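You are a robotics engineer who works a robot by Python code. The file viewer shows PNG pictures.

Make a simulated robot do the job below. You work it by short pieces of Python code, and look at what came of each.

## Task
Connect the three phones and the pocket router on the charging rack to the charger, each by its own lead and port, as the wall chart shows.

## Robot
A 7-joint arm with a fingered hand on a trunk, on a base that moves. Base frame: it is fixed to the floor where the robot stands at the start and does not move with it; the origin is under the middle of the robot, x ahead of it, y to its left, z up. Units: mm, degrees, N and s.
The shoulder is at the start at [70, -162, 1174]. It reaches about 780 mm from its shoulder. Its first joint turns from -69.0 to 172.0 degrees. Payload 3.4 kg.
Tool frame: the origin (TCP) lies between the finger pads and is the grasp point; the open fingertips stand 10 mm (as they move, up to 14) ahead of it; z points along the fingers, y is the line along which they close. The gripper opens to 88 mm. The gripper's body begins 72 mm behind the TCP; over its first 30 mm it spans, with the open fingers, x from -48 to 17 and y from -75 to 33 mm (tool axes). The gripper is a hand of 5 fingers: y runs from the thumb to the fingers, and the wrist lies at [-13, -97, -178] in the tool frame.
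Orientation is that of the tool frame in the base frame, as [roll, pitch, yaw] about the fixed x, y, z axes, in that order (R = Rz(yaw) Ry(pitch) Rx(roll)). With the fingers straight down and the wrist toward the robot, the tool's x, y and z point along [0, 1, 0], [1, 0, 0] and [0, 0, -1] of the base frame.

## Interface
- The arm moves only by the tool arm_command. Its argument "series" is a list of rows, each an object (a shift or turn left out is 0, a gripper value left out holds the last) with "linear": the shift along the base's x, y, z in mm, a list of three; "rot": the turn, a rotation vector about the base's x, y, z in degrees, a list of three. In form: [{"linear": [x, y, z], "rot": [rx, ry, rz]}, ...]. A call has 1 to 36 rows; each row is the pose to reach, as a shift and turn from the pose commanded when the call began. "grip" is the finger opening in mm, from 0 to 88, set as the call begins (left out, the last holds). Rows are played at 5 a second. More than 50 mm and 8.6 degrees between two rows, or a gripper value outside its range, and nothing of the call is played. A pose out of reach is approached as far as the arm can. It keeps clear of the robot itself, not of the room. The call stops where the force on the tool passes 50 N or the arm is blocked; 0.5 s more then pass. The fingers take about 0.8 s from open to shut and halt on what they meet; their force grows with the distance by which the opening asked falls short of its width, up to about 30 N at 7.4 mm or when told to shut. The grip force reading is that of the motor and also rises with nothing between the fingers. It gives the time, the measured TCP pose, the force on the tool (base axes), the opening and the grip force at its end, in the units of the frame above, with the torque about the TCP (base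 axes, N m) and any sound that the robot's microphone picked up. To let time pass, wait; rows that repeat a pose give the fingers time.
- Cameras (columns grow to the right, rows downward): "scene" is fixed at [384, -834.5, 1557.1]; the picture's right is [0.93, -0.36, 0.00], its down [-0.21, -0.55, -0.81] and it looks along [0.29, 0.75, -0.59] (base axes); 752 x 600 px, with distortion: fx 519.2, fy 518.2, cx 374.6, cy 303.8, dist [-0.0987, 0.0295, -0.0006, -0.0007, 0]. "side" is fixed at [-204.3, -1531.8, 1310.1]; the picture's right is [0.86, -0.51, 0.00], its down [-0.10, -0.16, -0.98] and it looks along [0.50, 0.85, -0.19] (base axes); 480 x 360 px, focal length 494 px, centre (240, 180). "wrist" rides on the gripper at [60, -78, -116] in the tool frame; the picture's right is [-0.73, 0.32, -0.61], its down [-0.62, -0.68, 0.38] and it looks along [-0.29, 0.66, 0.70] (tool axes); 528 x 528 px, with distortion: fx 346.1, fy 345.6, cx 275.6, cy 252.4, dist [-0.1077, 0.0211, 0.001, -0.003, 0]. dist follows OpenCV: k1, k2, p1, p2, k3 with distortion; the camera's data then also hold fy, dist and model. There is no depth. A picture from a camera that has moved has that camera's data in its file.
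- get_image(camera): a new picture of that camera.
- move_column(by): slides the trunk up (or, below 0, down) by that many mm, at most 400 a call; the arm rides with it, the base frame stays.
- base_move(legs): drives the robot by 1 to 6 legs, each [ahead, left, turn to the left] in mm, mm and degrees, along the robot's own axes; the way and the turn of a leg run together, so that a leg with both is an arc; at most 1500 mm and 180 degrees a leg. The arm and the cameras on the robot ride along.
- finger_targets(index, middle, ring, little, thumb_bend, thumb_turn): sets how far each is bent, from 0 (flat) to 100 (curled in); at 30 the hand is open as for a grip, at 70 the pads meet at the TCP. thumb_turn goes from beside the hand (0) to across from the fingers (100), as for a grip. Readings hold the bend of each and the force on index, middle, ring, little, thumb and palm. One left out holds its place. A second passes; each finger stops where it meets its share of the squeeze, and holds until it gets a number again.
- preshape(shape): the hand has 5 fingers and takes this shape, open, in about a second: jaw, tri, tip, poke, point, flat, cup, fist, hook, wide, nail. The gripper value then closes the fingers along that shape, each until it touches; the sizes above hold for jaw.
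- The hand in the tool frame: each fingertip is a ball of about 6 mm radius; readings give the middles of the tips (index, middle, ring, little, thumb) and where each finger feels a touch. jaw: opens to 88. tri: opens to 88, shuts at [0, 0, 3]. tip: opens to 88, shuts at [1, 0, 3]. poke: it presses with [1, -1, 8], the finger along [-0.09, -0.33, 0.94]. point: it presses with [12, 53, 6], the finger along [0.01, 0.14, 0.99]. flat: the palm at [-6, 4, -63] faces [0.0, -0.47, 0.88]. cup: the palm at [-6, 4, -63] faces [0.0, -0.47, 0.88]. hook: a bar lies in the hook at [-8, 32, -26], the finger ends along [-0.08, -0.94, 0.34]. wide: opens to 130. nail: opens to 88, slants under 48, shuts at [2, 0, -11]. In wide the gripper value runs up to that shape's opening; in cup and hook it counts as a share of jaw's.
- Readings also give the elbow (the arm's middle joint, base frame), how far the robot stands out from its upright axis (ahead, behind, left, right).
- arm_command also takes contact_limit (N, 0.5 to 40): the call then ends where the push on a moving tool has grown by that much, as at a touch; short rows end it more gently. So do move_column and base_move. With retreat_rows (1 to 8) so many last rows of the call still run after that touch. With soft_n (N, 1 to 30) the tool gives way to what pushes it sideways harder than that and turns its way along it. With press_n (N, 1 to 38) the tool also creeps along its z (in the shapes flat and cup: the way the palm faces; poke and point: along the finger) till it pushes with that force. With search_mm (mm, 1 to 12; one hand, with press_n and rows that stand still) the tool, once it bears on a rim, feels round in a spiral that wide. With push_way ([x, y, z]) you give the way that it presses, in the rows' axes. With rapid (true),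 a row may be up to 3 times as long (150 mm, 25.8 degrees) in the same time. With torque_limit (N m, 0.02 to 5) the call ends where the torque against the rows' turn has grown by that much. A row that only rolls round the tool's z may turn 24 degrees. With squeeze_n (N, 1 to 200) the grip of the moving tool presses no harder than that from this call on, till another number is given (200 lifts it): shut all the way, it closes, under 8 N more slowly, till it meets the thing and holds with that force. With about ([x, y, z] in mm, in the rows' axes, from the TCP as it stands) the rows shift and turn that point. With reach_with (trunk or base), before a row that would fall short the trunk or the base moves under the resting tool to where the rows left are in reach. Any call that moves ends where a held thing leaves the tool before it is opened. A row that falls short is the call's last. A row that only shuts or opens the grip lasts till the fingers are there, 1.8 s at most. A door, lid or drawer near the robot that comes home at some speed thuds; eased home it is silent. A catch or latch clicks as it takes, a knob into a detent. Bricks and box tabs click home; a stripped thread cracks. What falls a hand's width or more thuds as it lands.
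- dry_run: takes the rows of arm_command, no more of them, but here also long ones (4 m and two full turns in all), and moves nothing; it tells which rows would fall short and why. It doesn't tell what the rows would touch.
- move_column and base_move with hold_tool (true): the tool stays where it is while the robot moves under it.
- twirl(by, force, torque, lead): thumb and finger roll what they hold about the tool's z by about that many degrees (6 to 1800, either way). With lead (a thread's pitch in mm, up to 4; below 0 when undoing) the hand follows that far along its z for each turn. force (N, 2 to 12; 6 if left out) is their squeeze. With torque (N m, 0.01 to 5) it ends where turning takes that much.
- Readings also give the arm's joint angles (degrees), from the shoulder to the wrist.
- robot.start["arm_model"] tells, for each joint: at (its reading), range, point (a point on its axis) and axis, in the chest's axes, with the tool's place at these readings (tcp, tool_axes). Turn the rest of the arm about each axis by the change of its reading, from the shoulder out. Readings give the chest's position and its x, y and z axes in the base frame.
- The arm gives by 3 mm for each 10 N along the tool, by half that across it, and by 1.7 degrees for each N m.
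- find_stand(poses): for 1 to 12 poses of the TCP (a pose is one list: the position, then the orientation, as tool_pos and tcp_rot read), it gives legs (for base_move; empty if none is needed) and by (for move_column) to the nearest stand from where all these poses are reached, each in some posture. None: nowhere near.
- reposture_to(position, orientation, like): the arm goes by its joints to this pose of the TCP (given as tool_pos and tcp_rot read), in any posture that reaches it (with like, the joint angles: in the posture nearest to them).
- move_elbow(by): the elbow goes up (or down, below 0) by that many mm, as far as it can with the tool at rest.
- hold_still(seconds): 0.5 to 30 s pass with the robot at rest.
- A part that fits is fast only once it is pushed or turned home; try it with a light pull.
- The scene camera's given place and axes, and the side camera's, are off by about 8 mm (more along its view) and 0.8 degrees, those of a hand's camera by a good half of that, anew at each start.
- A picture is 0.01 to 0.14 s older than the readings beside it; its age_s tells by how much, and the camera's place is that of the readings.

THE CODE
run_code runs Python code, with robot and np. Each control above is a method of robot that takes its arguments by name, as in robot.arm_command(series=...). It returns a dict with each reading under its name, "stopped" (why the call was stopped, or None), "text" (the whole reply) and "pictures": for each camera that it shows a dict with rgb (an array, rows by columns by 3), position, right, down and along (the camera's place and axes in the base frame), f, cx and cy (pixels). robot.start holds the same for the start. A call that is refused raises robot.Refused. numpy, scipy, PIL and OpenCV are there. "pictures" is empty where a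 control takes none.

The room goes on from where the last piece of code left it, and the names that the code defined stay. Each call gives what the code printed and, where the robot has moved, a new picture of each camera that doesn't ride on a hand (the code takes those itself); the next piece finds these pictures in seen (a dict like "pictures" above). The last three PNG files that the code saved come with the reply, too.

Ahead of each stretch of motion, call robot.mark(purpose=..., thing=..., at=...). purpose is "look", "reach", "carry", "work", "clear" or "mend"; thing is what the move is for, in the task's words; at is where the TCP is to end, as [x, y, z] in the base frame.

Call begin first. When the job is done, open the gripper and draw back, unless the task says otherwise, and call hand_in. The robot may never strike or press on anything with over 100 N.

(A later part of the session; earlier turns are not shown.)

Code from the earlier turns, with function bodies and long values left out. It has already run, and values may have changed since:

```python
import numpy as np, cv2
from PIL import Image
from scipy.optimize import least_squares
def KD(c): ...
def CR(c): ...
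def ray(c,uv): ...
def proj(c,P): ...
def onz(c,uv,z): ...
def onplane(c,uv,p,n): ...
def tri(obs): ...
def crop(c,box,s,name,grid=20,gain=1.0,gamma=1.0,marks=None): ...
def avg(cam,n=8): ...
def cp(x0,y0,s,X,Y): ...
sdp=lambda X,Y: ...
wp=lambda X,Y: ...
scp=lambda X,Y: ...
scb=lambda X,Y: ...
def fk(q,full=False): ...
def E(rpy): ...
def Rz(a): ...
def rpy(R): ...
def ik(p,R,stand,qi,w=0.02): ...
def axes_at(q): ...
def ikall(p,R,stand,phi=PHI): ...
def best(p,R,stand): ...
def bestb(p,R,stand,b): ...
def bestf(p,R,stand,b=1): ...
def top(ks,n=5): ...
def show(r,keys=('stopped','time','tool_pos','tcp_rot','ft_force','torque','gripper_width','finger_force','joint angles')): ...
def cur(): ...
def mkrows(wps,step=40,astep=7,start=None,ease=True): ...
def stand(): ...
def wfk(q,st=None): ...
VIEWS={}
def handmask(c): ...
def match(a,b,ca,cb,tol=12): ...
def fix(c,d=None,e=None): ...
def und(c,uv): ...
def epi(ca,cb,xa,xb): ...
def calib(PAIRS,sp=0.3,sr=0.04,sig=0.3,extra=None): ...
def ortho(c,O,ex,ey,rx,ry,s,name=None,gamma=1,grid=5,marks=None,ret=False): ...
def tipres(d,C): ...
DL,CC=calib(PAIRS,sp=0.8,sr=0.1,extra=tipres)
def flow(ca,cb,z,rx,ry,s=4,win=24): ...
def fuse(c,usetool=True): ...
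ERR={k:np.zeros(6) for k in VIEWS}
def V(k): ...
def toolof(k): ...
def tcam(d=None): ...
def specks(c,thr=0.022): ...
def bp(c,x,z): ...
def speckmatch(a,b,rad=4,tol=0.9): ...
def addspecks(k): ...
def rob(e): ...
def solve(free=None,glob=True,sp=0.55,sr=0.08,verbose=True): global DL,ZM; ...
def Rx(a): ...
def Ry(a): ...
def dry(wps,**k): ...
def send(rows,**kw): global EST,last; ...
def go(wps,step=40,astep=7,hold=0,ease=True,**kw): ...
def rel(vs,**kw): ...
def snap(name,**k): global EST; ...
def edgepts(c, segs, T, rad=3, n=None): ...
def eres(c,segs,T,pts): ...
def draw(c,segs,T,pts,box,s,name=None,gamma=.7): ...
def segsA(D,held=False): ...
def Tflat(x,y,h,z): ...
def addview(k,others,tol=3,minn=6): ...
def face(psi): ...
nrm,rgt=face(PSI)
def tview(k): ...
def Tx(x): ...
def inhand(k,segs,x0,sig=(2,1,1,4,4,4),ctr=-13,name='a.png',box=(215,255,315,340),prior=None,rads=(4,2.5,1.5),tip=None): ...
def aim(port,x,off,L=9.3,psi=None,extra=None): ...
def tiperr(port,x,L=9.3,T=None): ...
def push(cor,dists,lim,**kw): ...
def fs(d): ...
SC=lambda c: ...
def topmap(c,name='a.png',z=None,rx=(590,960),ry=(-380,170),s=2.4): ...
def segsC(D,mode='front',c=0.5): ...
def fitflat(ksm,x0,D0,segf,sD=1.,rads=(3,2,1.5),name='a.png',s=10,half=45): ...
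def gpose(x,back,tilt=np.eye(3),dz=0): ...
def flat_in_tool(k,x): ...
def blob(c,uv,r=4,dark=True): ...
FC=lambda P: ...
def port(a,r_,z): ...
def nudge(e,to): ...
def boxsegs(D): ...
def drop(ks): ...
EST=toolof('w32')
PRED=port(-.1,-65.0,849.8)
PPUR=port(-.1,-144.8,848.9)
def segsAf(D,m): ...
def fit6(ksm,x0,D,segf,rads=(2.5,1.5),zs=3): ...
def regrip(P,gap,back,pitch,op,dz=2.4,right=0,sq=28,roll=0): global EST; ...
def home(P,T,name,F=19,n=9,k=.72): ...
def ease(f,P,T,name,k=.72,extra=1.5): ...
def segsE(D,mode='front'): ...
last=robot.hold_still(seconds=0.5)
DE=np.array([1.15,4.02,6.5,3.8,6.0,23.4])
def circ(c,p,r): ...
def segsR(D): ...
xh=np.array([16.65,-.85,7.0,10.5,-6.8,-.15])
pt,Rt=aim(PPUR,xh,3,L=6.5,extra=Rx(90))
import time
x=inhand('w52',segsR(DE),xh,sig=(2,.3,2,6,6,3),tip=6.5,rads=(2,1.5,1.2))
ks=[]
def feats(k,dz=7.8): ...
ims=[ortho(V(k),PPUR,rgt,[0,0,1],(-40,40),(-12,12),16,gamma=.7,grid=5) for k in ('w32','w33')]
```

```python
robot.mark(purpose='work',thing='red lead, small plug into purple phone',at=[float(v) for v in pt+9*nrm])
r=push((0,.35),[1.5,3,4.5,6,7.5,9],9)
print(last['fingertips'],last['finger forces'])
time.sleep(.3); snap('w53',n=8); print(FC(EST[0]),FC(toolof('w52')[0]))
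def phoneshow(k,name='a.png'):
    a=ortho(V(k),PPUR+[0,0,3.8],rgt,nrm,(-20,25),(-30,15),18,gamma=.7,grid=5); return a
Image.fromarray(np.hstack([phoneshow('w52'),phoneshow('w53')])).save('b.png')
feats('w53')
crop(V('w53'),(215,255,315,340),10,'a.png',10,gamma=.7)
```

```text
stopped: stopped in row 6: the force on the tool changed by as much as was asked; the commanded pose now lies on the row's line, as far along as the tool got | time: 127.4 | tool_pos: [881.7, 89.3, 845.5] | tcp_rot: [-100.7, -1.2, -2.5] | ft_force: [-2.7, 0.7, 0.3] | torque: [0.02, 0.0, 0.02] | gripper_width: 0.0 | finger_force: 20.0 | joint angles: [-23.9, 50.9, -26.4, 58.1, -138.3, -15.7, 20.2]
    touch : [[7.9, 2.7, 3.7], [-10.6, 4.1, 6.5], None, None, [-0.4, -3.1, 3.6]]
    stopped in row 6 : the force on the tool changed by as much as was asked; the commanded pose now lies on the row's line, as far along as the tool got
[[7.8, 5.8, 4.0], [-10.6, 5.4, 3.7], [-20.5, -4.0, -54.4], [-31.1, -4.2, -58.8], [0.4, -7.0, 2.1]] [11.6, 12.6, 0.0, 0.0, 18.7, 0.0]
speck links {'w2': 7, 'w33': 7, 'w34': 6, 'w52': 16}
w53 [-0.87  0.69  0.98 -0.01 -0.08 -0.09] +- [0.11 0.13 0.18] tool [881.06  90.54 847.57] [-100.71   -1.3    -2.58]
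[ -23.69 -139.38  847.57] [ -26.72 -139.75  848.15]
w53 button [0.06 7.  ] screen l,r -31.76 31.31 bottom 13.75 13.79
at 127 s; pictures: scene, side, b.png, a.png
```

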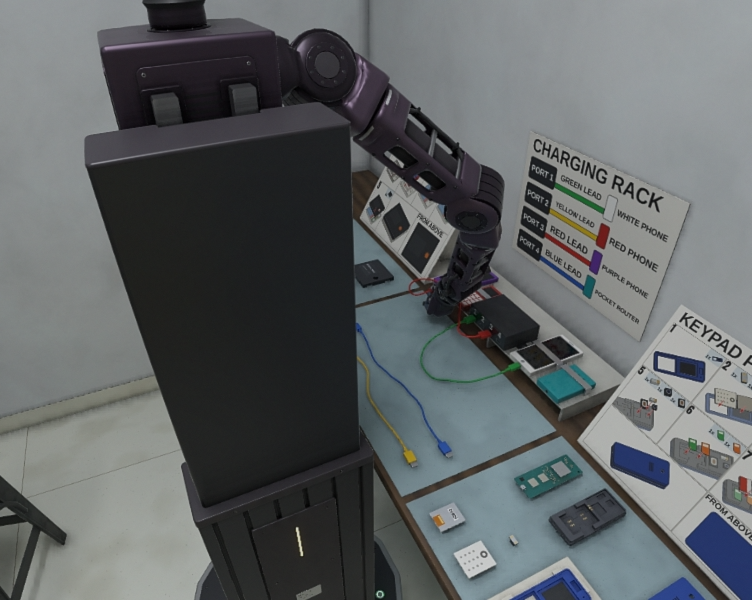

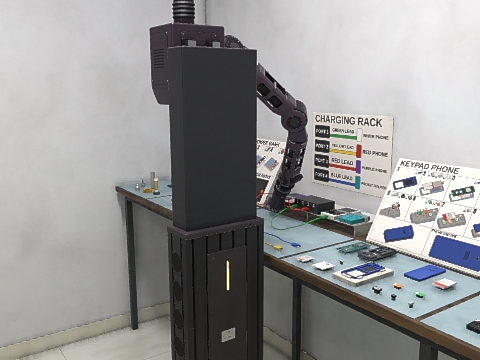

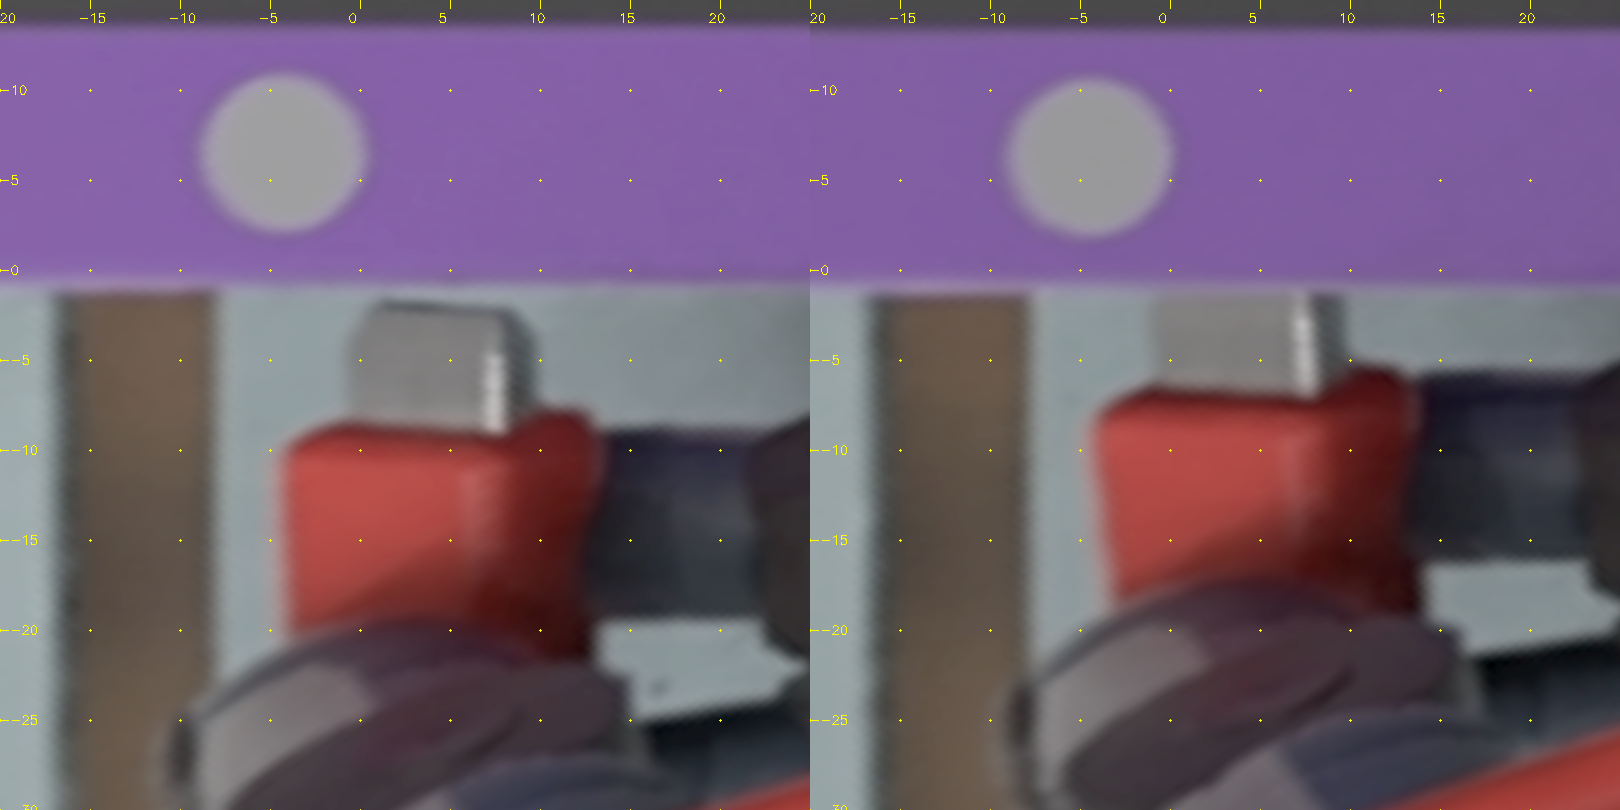

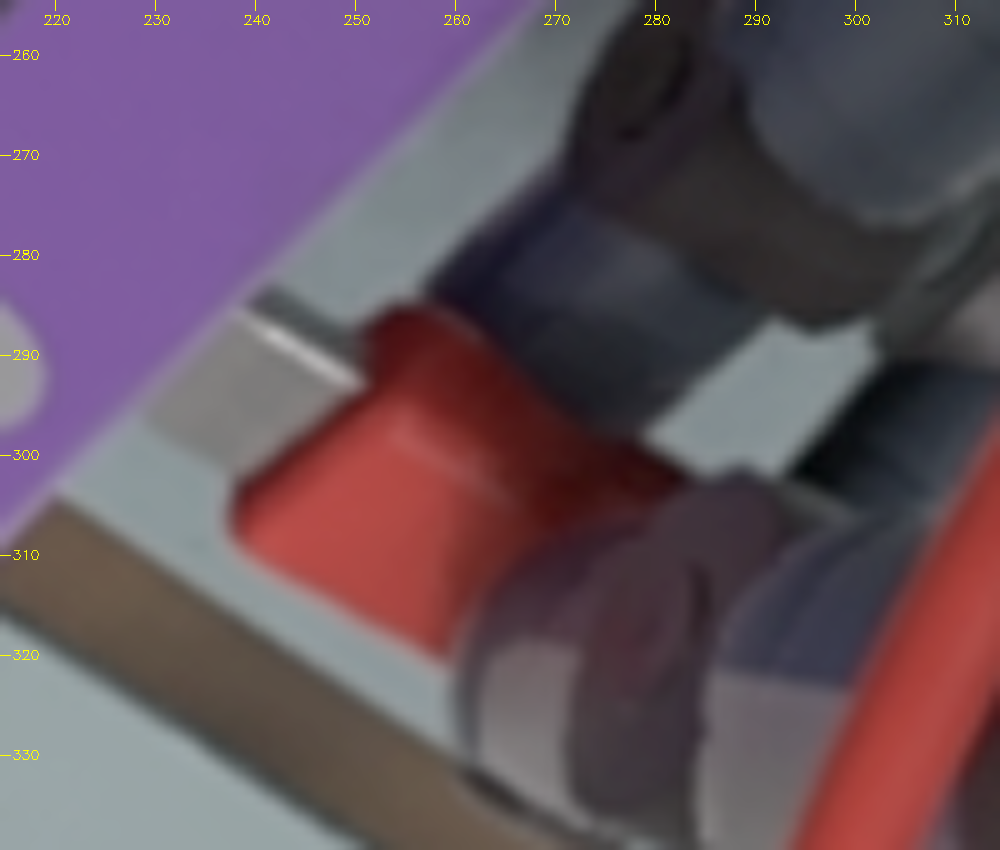

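```python
ks=[]
for k in VIEWS:
    c=V(k); P=PRED+25*nrm+[0,0,9]; q=CR(c)@(P-c['position']); u=proj(c,P)
    if q[2]>0 and abs(q[0]/q[2])<.9 and abs(q[1]/q[2])<.9 and (10<u).all() and (u<518).all(): ks.append(k)
print(ks); ims=[]
for k in ks:
    a=ortho(V(k),PRED+[0,0,9],rgt,nrm,(-35,35),(-10,70),4,gamma=.7,grid=10); cv2.putText(a,k,(100,60),0,.8,(0,255,255),2); ims.append(a)
while len(ims)%6: ims.append(ims[0]*0)
Image.fromarray(np.vstack([np.hstack(ims[i:i+6]) for i in range(0,len(ims),6)])).save('a.png')
```

```text
['w0', 'w2', 'w3', 'w4', 'w5', 'w6', 'w7', 'w8', 'w10', 'w11', 'w12', 'w13', 'w14', 'w28', 'w29', 'w30', 'w31', 'w32', 'w33', 'w34', 'w51', 'w52', 'w53']
at 127 s; pictures: a.png
```

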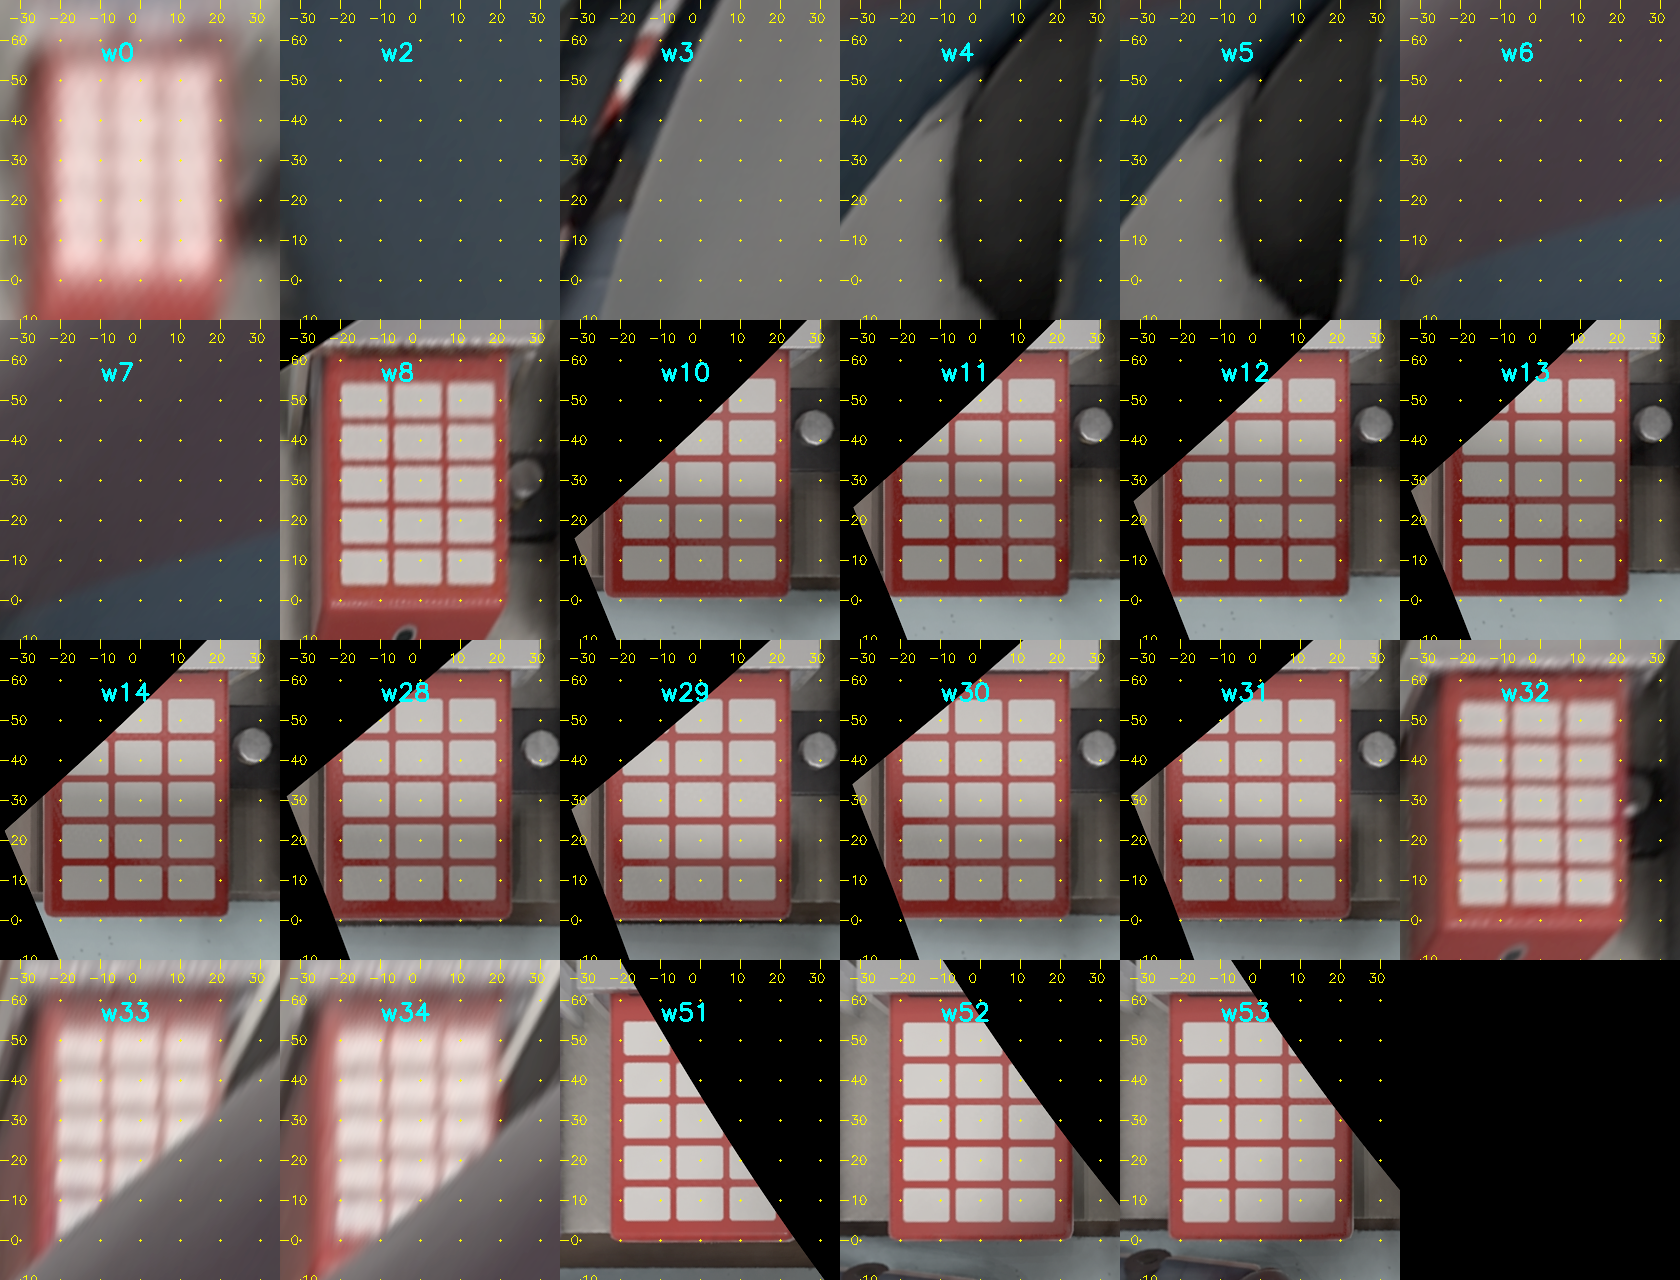

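```python
KP=PRED+[0,0,9]
def keyobs(k):
    s=8; c=V(k); a=ortho(c,KP,rgt,nrm,(-25,25),(0,60),s,ret=True).astype(float)
    xs=np.arange(-25,25,1/s); ys=np.arange(60,0,-1/s); X,Y=np.meshgrid(xs,ys)
    lin=(a/255)**1.0; q=(lin[...,1]+lin[...,2])/(2*lin[...,0]+1e-3); out={}
    for i in range(3):
        for j in range(5):
            cx,cy=-.3+13.25*(i-1),9.1+10.4*j; ok=True
            for it in range(4):
                m=(abs(X-cx)<6.6)&(abs(Y-cy)<5.2)
                if (a[m].sum(1)<8).any(): ok=False;break
                w=np.clip((q-.62)/.16,0,1)*m
                if w.sum()<60*s*s: ok=False;break
                cx,cy=(w*X).sum()/w.sum(),(w*Y).sum()/w.sum()
            if ok: out[i,j]=proj(c,KP+cx*rgt+cy*nrm)
    return out
kv=['w8','w10','w11','w12','w13','w14','w28','w29','w30','w31','w32','w51','w52','w53']
KO={k:keyobs(k) for k in kv}; print({k:len(v) for k,v in KO.items()})
import io,contextlib
with contextlib.redirect_stdout(io.StringIO()): BO={k:feats(k)[0] for k in ('w32','w33','w34','w51','w52','w53')}
allv=kv+['w33','w34']; new=('w51','w52','w53')
def gridpt(g,i,j): 
    a=np.radians(g[5]); u,v=g[3]*(i-1),g[4]*j
    return KP+(g[0]+u*np.cos(a)-v*np.sin(a))*rgt+(g[1]+u*np.sin(a)+v*np.cos(a))*nrm+[0,0,g[2]]
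def f(x):
    g=x[:6]; b=PPUR+x[6]*rgt+x[7]*nrm+[0,0,x[8]]; out=[]
    for n,k in enumerate(allv):
        e=x[9+6*n:15+6*n]; c=fix(VIEWS[k],DL,e)
        if k in KO:
            P=np.array([gridpt(g,*ij) for ij in KO[k]]); out.append(rob((proj(c,P)-np.array(list(KO[k].values()))).ravel()/.25))
        if k in BO: out.append((proj(c,b)-BO[k])/.15)
        out.append(e/np.array([.55]*3+[.08]*3) if k in new else (e-ERR[k])/np.array([.25]*3+[.05]*3))
    return np.concatenate(out)
x0=np.r_[-.3,9.1,0,13.25,10.4,0,-.4,7,7.7,np.concatenate([ERR[k] for k in allv])]
r=least_squares(f,x0); x=r.x; sd=np.sqrt(np.diag(np.linalg.inv(r.jac.T@r.jac))); print(x[:9],sd[:9],np.median(abs(r.fun)))
for n,k in enumerate(allv): print(k,x[9+6*n:15+6*n]-ERR[k],sd[9+6*n:12+6*n])
XB=x.copy()
```

```text
{'w8': 15, 'w10': 9, 'w11': 10, 'w12': 11, 'w13': 12, 'w14': 11, 'w28': 12, 'w29': 12, 'w30': 12, 'w31': 12, 'w32': 15, 'w51': 6, 'w52': 11, 'w53': 11}
[-0.27  9.26 -0.83 13.37 10.5   0.07 -0.34  7.41  7.36] [0.08 0.08 0.18 0.02 0.02 0.03 0.11 0.1  0.15] 0.17238701347649227
w8 [ 0.   -0.01  0.    0.    0.01 -0.  ] [0.21 0.15 0.18]
w10 [-0.03  0.03 -0.19  0.01  0.    0.  ] [0.12 0.12 0.15]
w11 [-0.01 -0.01 -0.03 -0.    0.   -0.  ] [0.12 0.12 0.14]
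w12 [-0.01 -0.04 -0.23  0.    0.    0.  ] [0.12 0.12 0.14]
w13 [ 0.01  0.    0.03 -0.    0.    0.01] [0.12 0.11 0.14]
w14 [ 0.02 -0.05 -0.   -0.01 -0.   -0.01] [0.12 0.12 0.14]
w28 [-0.03  0.04 -0.16  0.01  0.01  0.  ] [0.13 0.13 0.16]
w29 [-0.    0.01 -0.13  0.    0.    0.01] [0.12 0.12 0.14]
w30 [ 0.05 -0.02  0.17 -0.   -0.    0.  ] [0.12 0.12 0.14]
w31 [ 0.03 -0.03  0.07 -0.   -0.    0.01] [0.12 0.12 0.14]
w32 [-0.07  0.01  0.01  0.    0.   -0.01] [0.21 0.18 0.19]
w51 [ 0.02 -0.21  0.46 -0.06  0.02 -0.01] [0.16 0.15 0.2 ]
w52 [ 0.6  -0.4   0.34  0.04 -0.02  0.07] [0.15 0.14 0.14]
w53 [ 0.83 -0.38  0.14  0.04  0.09  0.07] [0.15 0.14 0.14]
w33 [-0.02 -0.05 -0.06 -0.    0.01 -0.01] [0.24 0.19 0.2 ]
w34 [-0.04 -0.08 -0.09 -0.    0.02 -0.02] [0.25 0.19 0.2 ]
at 127 s; pictures: none, as the robot has not moved
```

```python
for n,k in enumerate(allv): ERR[k]=XB[9+6*n:15+6*n].copy()
GRID=XB[:6].copy(); BUT=PPUR+XB[6]*rgt+XB[7]*nrm+[0,0,XB[8]]
EST=toolof('w53'); print(FC(EST[0]),FC(toolof('w52')[0]))
def hole(k,P,rx,rz,s=12,thr=None):
    a=ortho(V(k),P,rgt,[0,0,1],(-rx,rx),(-rz,rz),s,ret=True).astype(float); xs=np.arange(-rx,rx,1/s); ys=np.arange(rz,-rz,-1/s); X,Y=np.meshgrid(xs,ys)
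    g=a.max(2); lo,hi=np.percentile(g,[5,80]); w=np.clip(((hi-g)/(hi-lo)-.4)/.3,0,1); cx,cy=(w*X).sum()/w.sum(),(w*Y).sum()/w.sum()
    print(k,'hole',round(cx,2),round(cy,2),'size',round(np.sqrt(12*(w*(X-cx)**2).sum()/w.sum()),2),round(np.sqrt(12*(w*(Y-cy)**2).sum()/w.sum()),2))
    return proj(V(k),P+cx*rgt+[0,0,cy])
ob=[(V(k),hole(k,PPUR,7,3.2)) for k in ('w32','w33','w34')]
P,res=tri(ob); print(FC(P),res,FC(PPUR))
for y0 in (-.85,-.45):
    pr=xh.copy(); pr[:3]+= (y0+.85)/.51*np.array([-.27,.51,.82])
    x52=inhand('w52',segsR(DE),pr,sig=(2,.1,2,6,6,2),tip=6.5,rads=(2,1.5,1.2),name=None); tiperr(PPUR,x52,6.5,toolof('w52'))
    sg=[s for i,s in enumerate(segsR(DE)) if i!=1]
    pr2=x52+[-1,0,0,0,0,-2]
    x53=inhand('w53',sg,pr2,sig=(2,.1,2,6,6,3),tip=6.5,rads=(3,2,1.5,1.2)); tiperr(PPUR,x53,6.5,toolof('w53'))
```

```text
[ -23.17 -138.97  847.87] [ -26.24 -139.32  848.54]
w32 hole -0.16 -0.09 size 9.01 2.81
w33 hole -0.3 0.39 size 8.85 2.97
w34 hole -0.06 0.31 size 8.87 2.99
[  -0.77 -145.11  849.48] [0.0, 0.1, 0.1] [  -0.1 -144.8  848.9]
w52 in hand [16.81 -1.    6.74 10.3  -5.88 -0.81] +- [0.2  0.28 0.39 1.35 1.54 1.17] res 0.3 centre [ 3.88 -0.82  5.41] tip [23.27 -1.1   7.41]
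tip: ahead -2.17 right 0.69 up -0.03 plug rpy vs port [89.5   1.22  0.59]
w53 in hand [15.48 -1.63  6.81 14.92 -3.87 -5.62] +- [0.24 0.36 0.52 1.56 2.25 1.54] res 0.29 centre [ 2.57 -0.36  5.93] tip [21.93 -2.27  7.25]
tip: ahead -0.47 right 0.70 up 0.32 plug rpy vs port [93.75  5.99  1.34]
w52 in hand [16.6  -0.6   7.34 11.3  -5.83 -0.8 ] +- [0.2  0.28 0.4  1.4  1.58 1.19] res 0.29 centre [ 3.67 -0.42  6.02] tip [23.07 -0.69  8.  ]
tip: ahead -2.31 right 0.16 up -0.54 plug rpy vs port [90.5   1.22  0.64]
w53 in hand [15.26 -1.2   7.49 16.15 -4.36 -5.48] +- [0.25 0.37 0.54 1.67 2.34 1.6 ] res 0.32 centre [2.36 0.04 6.5 ] tip [21.71 -1.82  7.98]
tip: ahead -0.61 right 0.05 up -0.27 plug rpy vs port [94.94  5.76  0.88]
at 127 s; pictures: a.png
```

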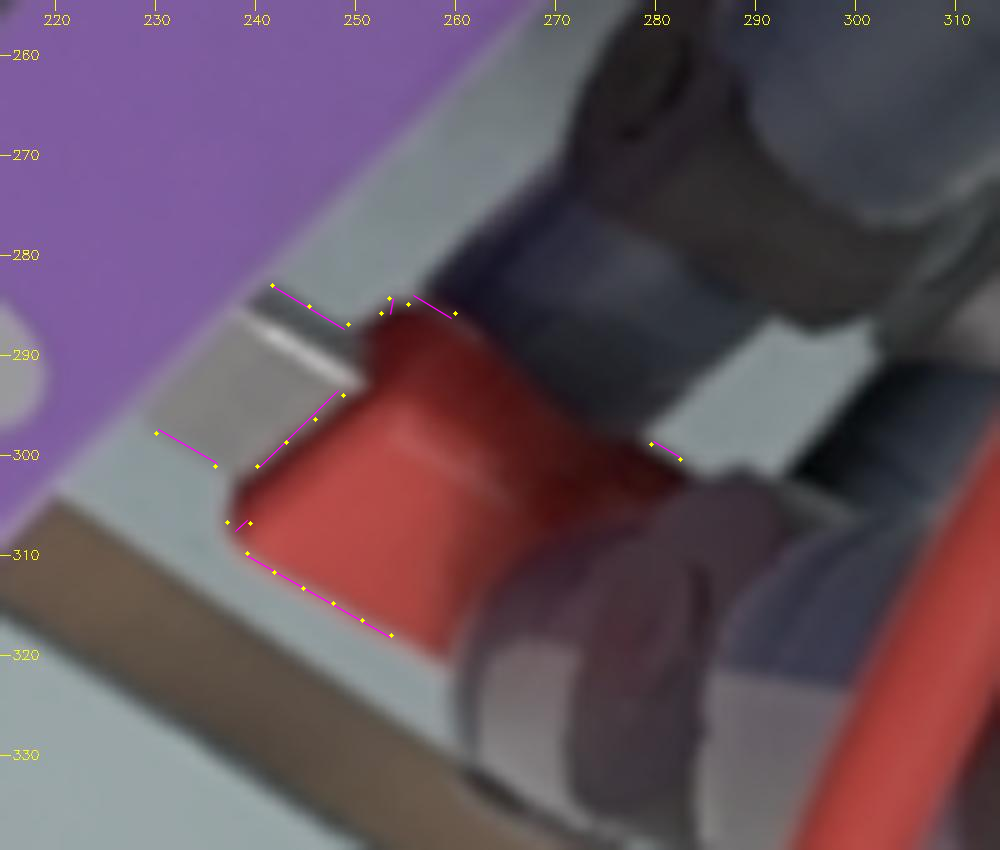

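```python
PPUR=port(-.6,-145.1,849.45)
def gridloc(k,but=True):
    global EST
    ko=keyobs(k); P=np.array([gridpt(GRID,*ij) for ij in ko]); U=np.array(list(ko.values())); bo=None
    if but:
        c=V(k); s=8; a=ortho(c,BUT,rgt,nrm,(-7,7),(-7,7),s,ret=True).astype(float); xs=np.arange(-7,7,1/s); X,Y=np.meshgrid(xs,-xs)
        g=cv2.GaussianBlur(a[...,1],(0,0),2); m=np.hypot(X,Y)<6.3; lo,hi=np.percentile(g[m],[15,85]); w=np.clip((g-lo)/(hi-lo)*3-1,0,1)*m
        bo=proj(c,BUT+(w*X).sum()/w.sum()*rgt+(w*Y).sum()/w.sum()*nrm)
    def f(e):
        c=fix(VIEWS[k],DL,e); o=[rob((proj(c,P)-U).ravel()/.25),e/np.array([.55]*3+[.08]*3)]
        if bo is not None: o.append((proj(c,BUT)-bo)/.15)
        return np.concatenate(o)
    r=least_squares(f,ERR[k]); ERR[k]=r.x; EST=toolof(k); print(k,'grid',len(ko),r.x,'tool',FC(EST[0]),rpy(EST[1]))
robot.mark(purpose='mend',thing='red lead, small plug: line it up again',at=[float(v) for v in EST[0]-2.5*nrm])
rel([-2.2*nrm,-2.5*nrm-.8*rgt+[0,0,.8]])
print(last['fingertips'],last['finger forces'],last.get('touch'))
time.sleep(.3); snap('w54',n=8); gridloc('w54')
for y0 in (-.85,-.45):
    pr=np.array([15.8,0,7,13,-5,-3]); pr[1]=y0+13*np.sin(np.radians(pr[5]))
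    x=inhand('w54',segsR(DE),pr,sig=(2,.1,2,6,6,3),tip=6.5,rads=(3,2,1.5,1.2)); e=tiperr(PPUR,x,6.5)
```

```text
stopped: None | time: 128.3 | tool_pos: [879.4, 89.6, 847.2] | tcp_rot: [-100.6, -1.2, -2.5] | ft_force: [-0.2, -0.6, -0.2] | torque: [0.0, -0.01, -0.02] | gripper_width: 0.0 | finger_force: 16.9 | joint angles: [-24.7, 50.8, -25.1, 59.3, -137.9, -14.9, 19.1]
    touch : [[5.0, 4.1, 4.0], [-7.3, 3.6, 5.1], None, None, [1.2, -4.1, 3.7]]
[[4.8, 6.8, 4.9], [-9.1, 4.3, 2.9], [-21.0, -2.9, -55.3], [-31.1, -4.2, -58.8], [1.6, -6.1, 1.2]] [9.9, 8.1, 0.0, 0.0, 14.6, 0.0] [[5.0, 4.1, 4.0], [-7.3, 3.6, 5.1], None, None, [1.2, -4.1, 3.7]]
speck links {'w3': 6, 'w33': 6, 'w52': 15, 'w53': 11}
w54 [ 0.07 -0.41  0.89 -0.06 -0.03 -0.08] +- [0.09 0.15 0.18] tool [876.71  91.6  848.18] [-100.77   -1.11   -2.4 ]
w54 grid 10 [ 0.17 -0.51  0.56 -0.02  0.01 -0.05] tool [ -27.99 -140.66  847.96] [-100.74   -1.07   -2.37]
w54 in hand [16.2  -1.73  6.46  5.48 -8.33 -3.96] +- [0.25 0.54 0.83 1.25 3.66 2.36] res 0.17 centre [ 3.37 -0.85  4.58] tip [22.62 -2.18  7.4 ]
tip: ahead -4.10 right -0.81 up -0.31 plug rpy vs port [84.11  3.36 -2.87]
w54 in hand [16.05 -1.33  7.08  6.21 -8.42 -3.95] +- [0.26 0.54 0.83 1.35 3.69 2.35] res 0.29 centre [ 3.22 -0.45  5.17] tip [22.46 -1.78  8.03]
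tip: ahead -4.19 right -1.36 up -0.82 plug rpy vs port [84.84  3.34 -2.95]
at 129 s; pictures: scene, side, a.png
```

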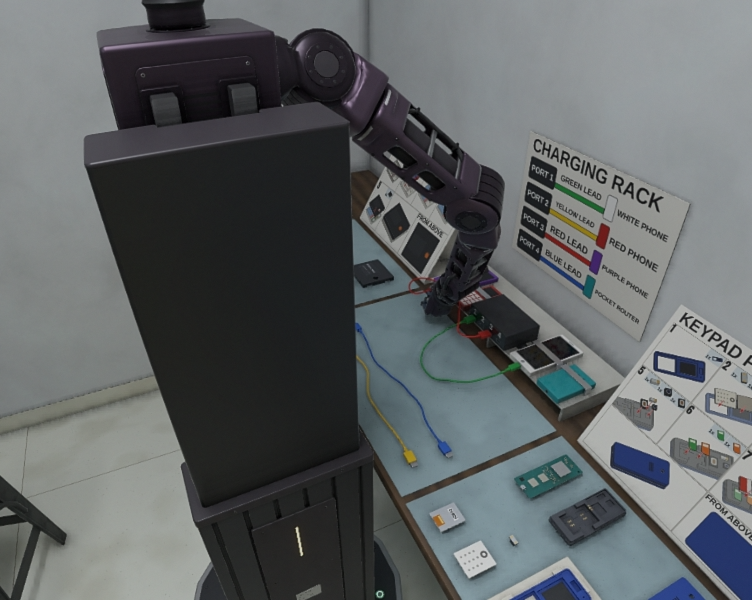

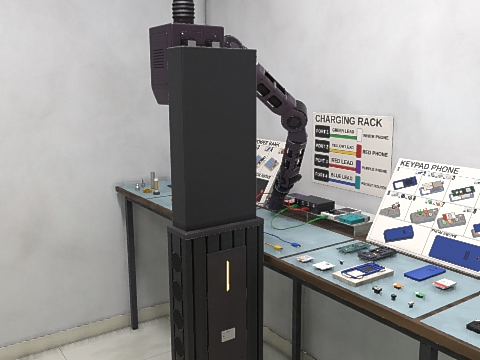

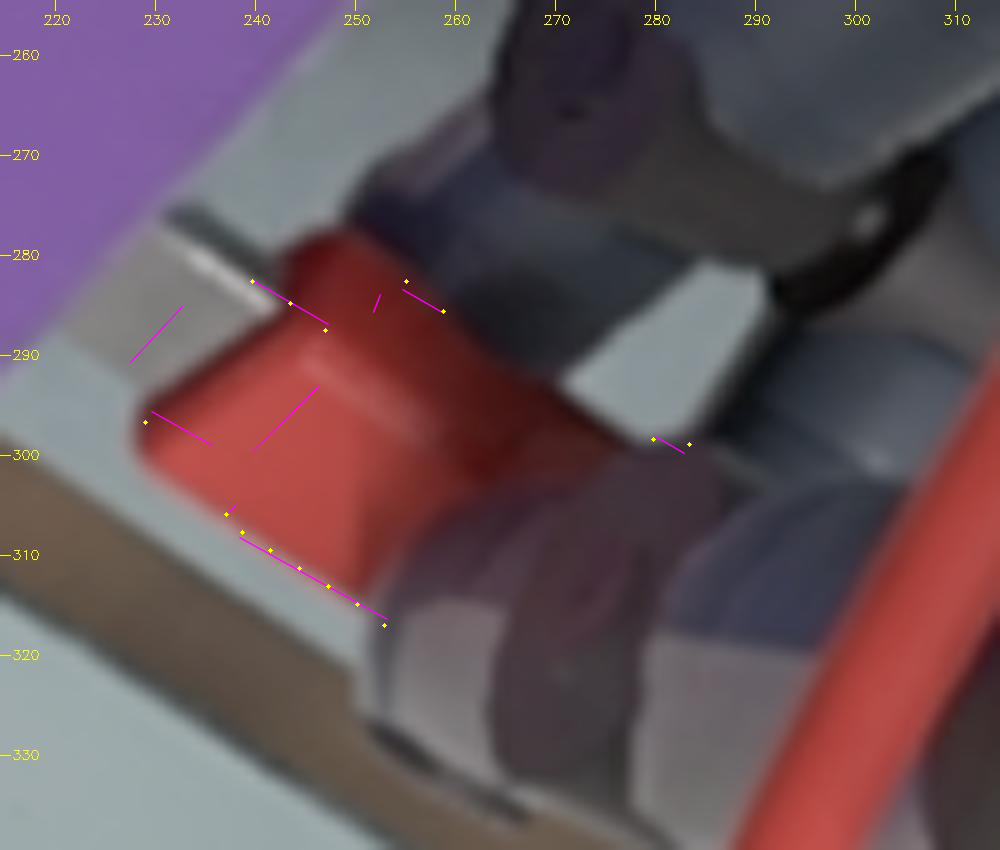

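```python
last=robot.hold_still(seconds=0.5); print(last['text'])
drop(['w54']); snap('w54',n=8); gridloc('w54')
ims=[]
for k in ('w53','w54'):
    c=tview(k); tips=VIEWS[k]['tips']; print(k,tips)
    m=np.vstack([circ(c,tips[i],5.5) for i in (0,1,4)])
    crop(c,(215,245,315,350),8,'_t.jpg',10,gamma=.6,marks=m); ims.append(np.array(Image.open('_t.jpg')))
Image.fromarray(np.hstack(ims)).save('a.png')
Image.fromarray(np.hstack([phoneshow('w53'),phoneshow('w54')])).save('b.png')
```

```text
time: 129.4
tool_pos: [877.3, 89.8, 849.2]
tcp_rot: [-100.6, -1.1, -2.2]
ft_force: [-7.0, 1.7, -2.5]
mean force: [-5.88, 1.11, -2.41]
torque: [-0.03, 0.08, 0.07]
gripper_width: 0.1
finger_force: 20.0
shape: tri
bend: [64.0, 70.0, 100.0, 100.0, 69.0, 100.0]
finger forces: [11.6, 18.5, 0.0, 0.0, 18.9, 0.0]
fingertips: [[10.0, 7.8, 5.1], [-6.9, 4.8, 4.3], [-21.0, -2.9, -55.3], [-31.1, -4.2, -58.8], [2.6, -7.3, 1.8]]
touch: [[10.0, 4.0, 4.0], [-3.9, 3.6, 7.9], -, -, [3.1, -3.3, 2.7]]
joint angles: [-24.6, 50.8, -25.3, 59.4, -138.0, -14.9, 19.2]
elbow: [796.7, -174.0, 1207.5]
trunk travel left (down, up): [-892.0, 48.0]
robot x, y, heading: [405.3, -217.8, 95.3]
stands out: [277.0, 261.0, 261.0, 556.0]
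chest position: [408.9, -215.7, 1406.6]
chest axes: [[-0.0875, 0.9962, 0.0], [-0.9962, -0.0875, 0.0016], [0.0016, 0.0001, 1.0]]
speck links {'w2': 8, 'w3': 6, 'w33': 8, 'w34': 6, 'w51': 9, 'w52': 21, 'w53': 15}
w54 [-0.43  1.09  0.72 -0.   -0.06 -0.16] +- [0.08 0.11 0.13] tool [877.47  91.63 849.27] [-100.66   -1.18   -2.41]
w54 grid 10 [-0.24  1.09  0.54  0.02  0.01 -0.1 ] tool [ -27.24 -140.69  849.2 ] [-100.65   -1.11   -2.36]
w53 [[7.8, 5.8, 4.0], [-10.6, 5.4, 3.7], [-20.5, -4.0, -54.4], [-31.1, -4.2, -58.8], [0.4, -7.0, 2.1]]
w54 [[10.0, 7.8, 5.1], [-6.9, 4.8, 4.3], [-21.0, -2.9, -55.3], [-31.1, -4.2, -58.8], [2.6, -7.3, 1.8]]
at 129 s; pictures: scene, side, a.png, b.png
```

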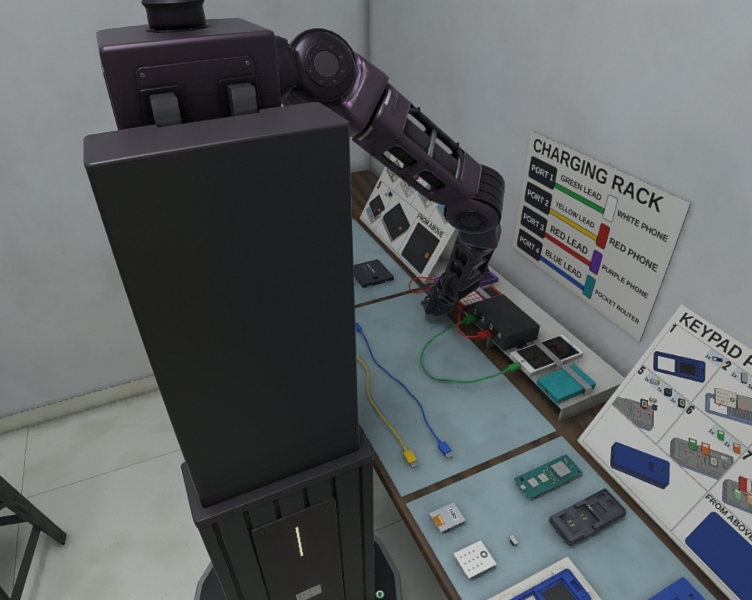

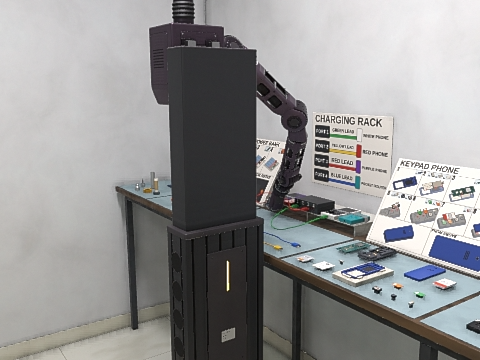

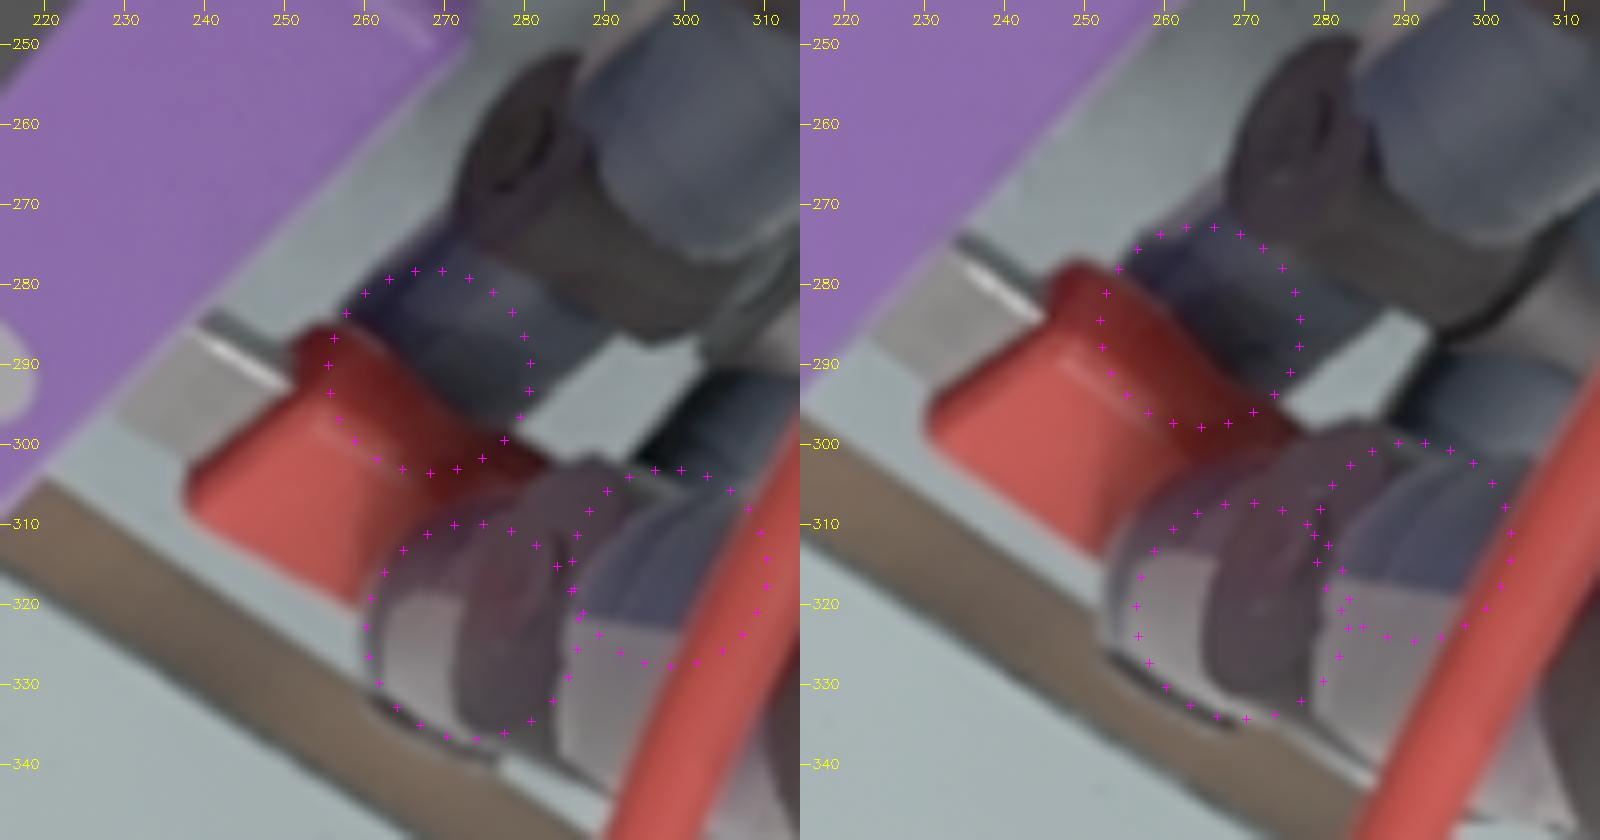

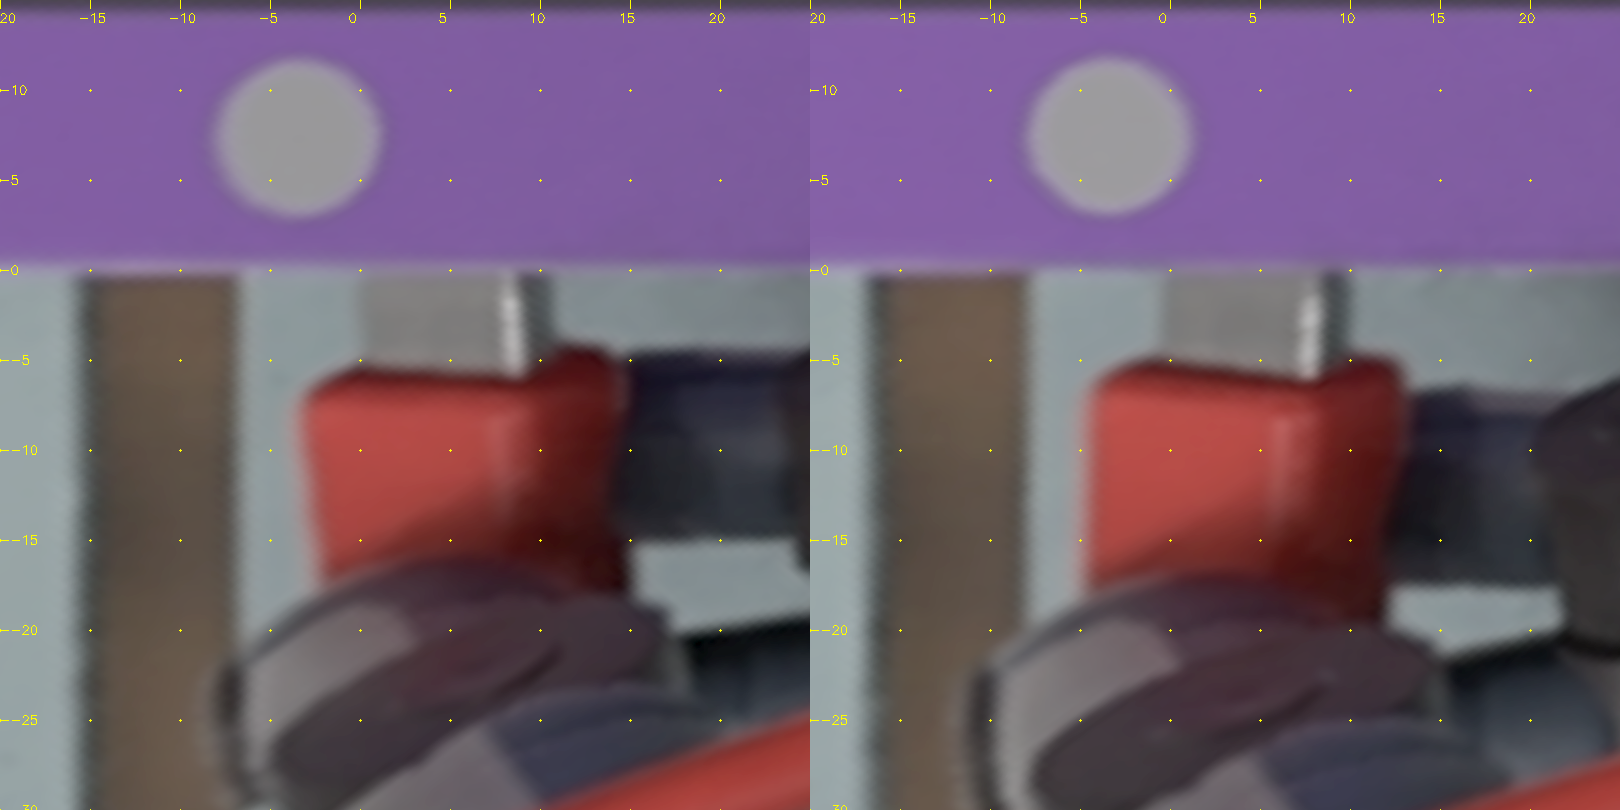

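```python
sg=[s for i,s in enumerate(segsR(DE)) if i not in (1,6)]+[((-13.2,3.45,-5.65),(-14.8,3.45,-5.65))]
for y0 in (-.4,.4):
    pr=np.array([20,0,7.3+(y0+.4)*1.6,8,-5,0]); pr[1]=y0+13*np.sin(np.radians(pr[5]))
    x=inhand('w54',sg,pr,sig=(2,.1,2,6,6,3),tip=6.5,rads=(3,2,1.5,1.2)); e=tiperr(PPUR,x,6.5)
x=inhand('w54',sg,pr,sig=(4,4,4,6,6,3),tip=6.5,rads=(3,2,1.5,1.2),name=None); e=tiperr(PPUR,x,6.5)
```

```text
w54 in hand [20.11 -0.59  7.16  1.77 -4.9  -0.85] +- [0.19 0.29 0.4  0.94 1.51 1.21] res 0.22 centre [ 7.16 -0.4   6.05] tip [26.59 -0.69  7.72]
tip: ahead 0.62 right -0.45 up -0.48 plug rpy vs port [80.99  1.04  1.08]
w54 in hand [19.75  0.16  8.27  2.71 -4.62 -1.04] +- [0.21 0.3  0.42 0.97 1.63 1.26] res 0.18 centre [6.79 0.4  7.23] tip [26.22  0.05  8.8 ]
tip: ahead 0.38 right -1.40 up -1.41 plug rpy vs port [81.92  1.27  1.33]
w54 in hand [19.98 -0.31  7.57  2.15 -4.83 -0.91] +- [0.74 1.45 2.12 2.13 1.67 1.31] res 0.19 centre [ 7.03 -0.11  6.48] tip [26.46 -0.41  8.12]
tip: ahead 0.54 right -0.80 up -0.83 plug rpy vs port [81.37  1.11  1.14]
at 129 s; pictures: a.png
```

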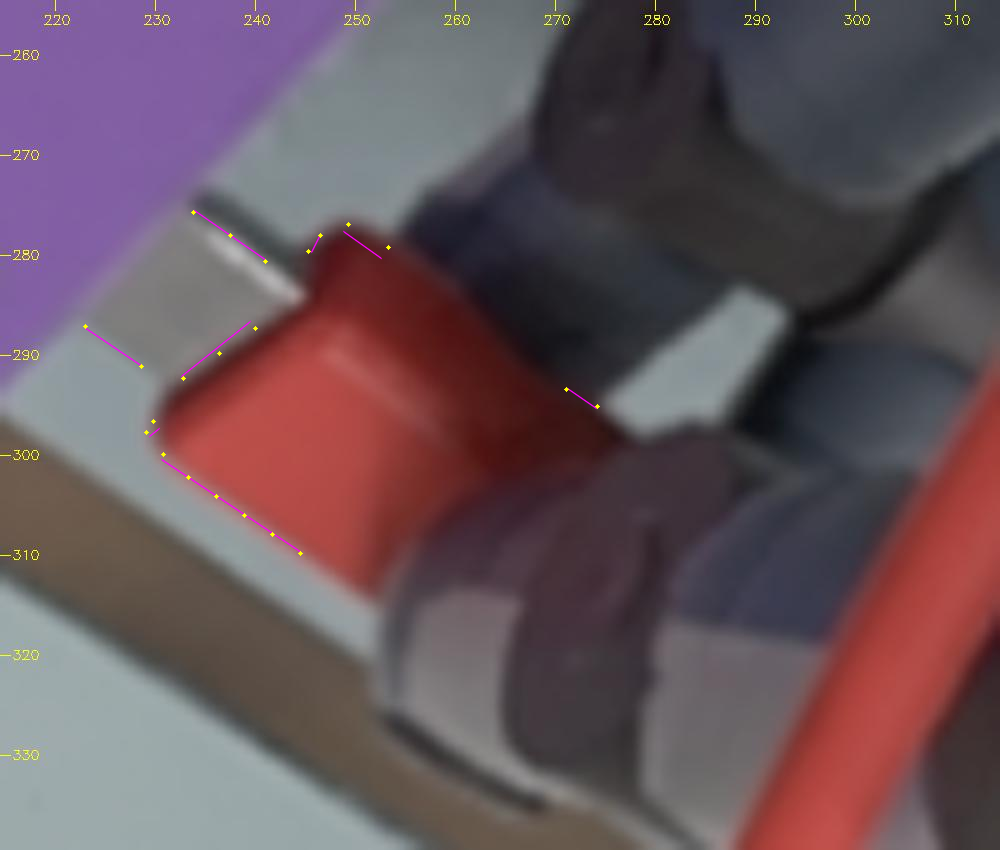

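```python
for y0,z0 in ((-.4,6.2),(.4,7.4)):
    pr=np.array([20.2-(y0+.4)*.5,y0-.1,z0,11,-4.5,0]); pr[1]=y0
    x=inhand('w54',sg,pr,sig=(2,.1,2,6,6,3),tip=6.5,rads=(1.5,1.2,1.)); e=tiperr(PPUR,x,6.5)
x54=x.copy()
x=inhand('w54',sg,x54,sig=(4,4,4,6,6,3),tip=6.5,rads=(1.2,1.),name=None); e=tiperr(PPUR,x,6.5)
```

```text
w54 in hand [20.   -0.45  6.33 10.48 -1.12 -0.27] +- [0.22 0.35 0.5  1.45 1.97 1.52] res 0.29 centre [ 7.   -0.39  6.08] tip [26.5  -0.48  6.46]
tip: ahead 0.40 right 0.81 up -0.45 plug rpy vs port [89.81  1.16  4.91]
w54 in hand [19.63  0.32  7.49 12.29 -1.18 -0.37] +- [0.23 0.37 0.52 1.58 2.08 1.6 ] res 0.28 centre [6.64 0.41 7.22] tip [26.13  0.28  7.62]
tip: ahead 0.16 right -0.22 up -1.43 plug rpy vs port [91.62  1.26  4.83]
w54 in hand [18.41  2.69 10.99 20.46  2.4  -2.95] +- [0.37 0.69 1.01 2.55 2.59 1.87] res 0.17 centre [ 5.44  3.36 11.53] tip [24.89  2.36 10.71]
tip: ahead -0.74 right -2.99 up -4.06 plug rpy vs port [99.97  4.45  7.88]
at 129 s; pictures: a.png
```

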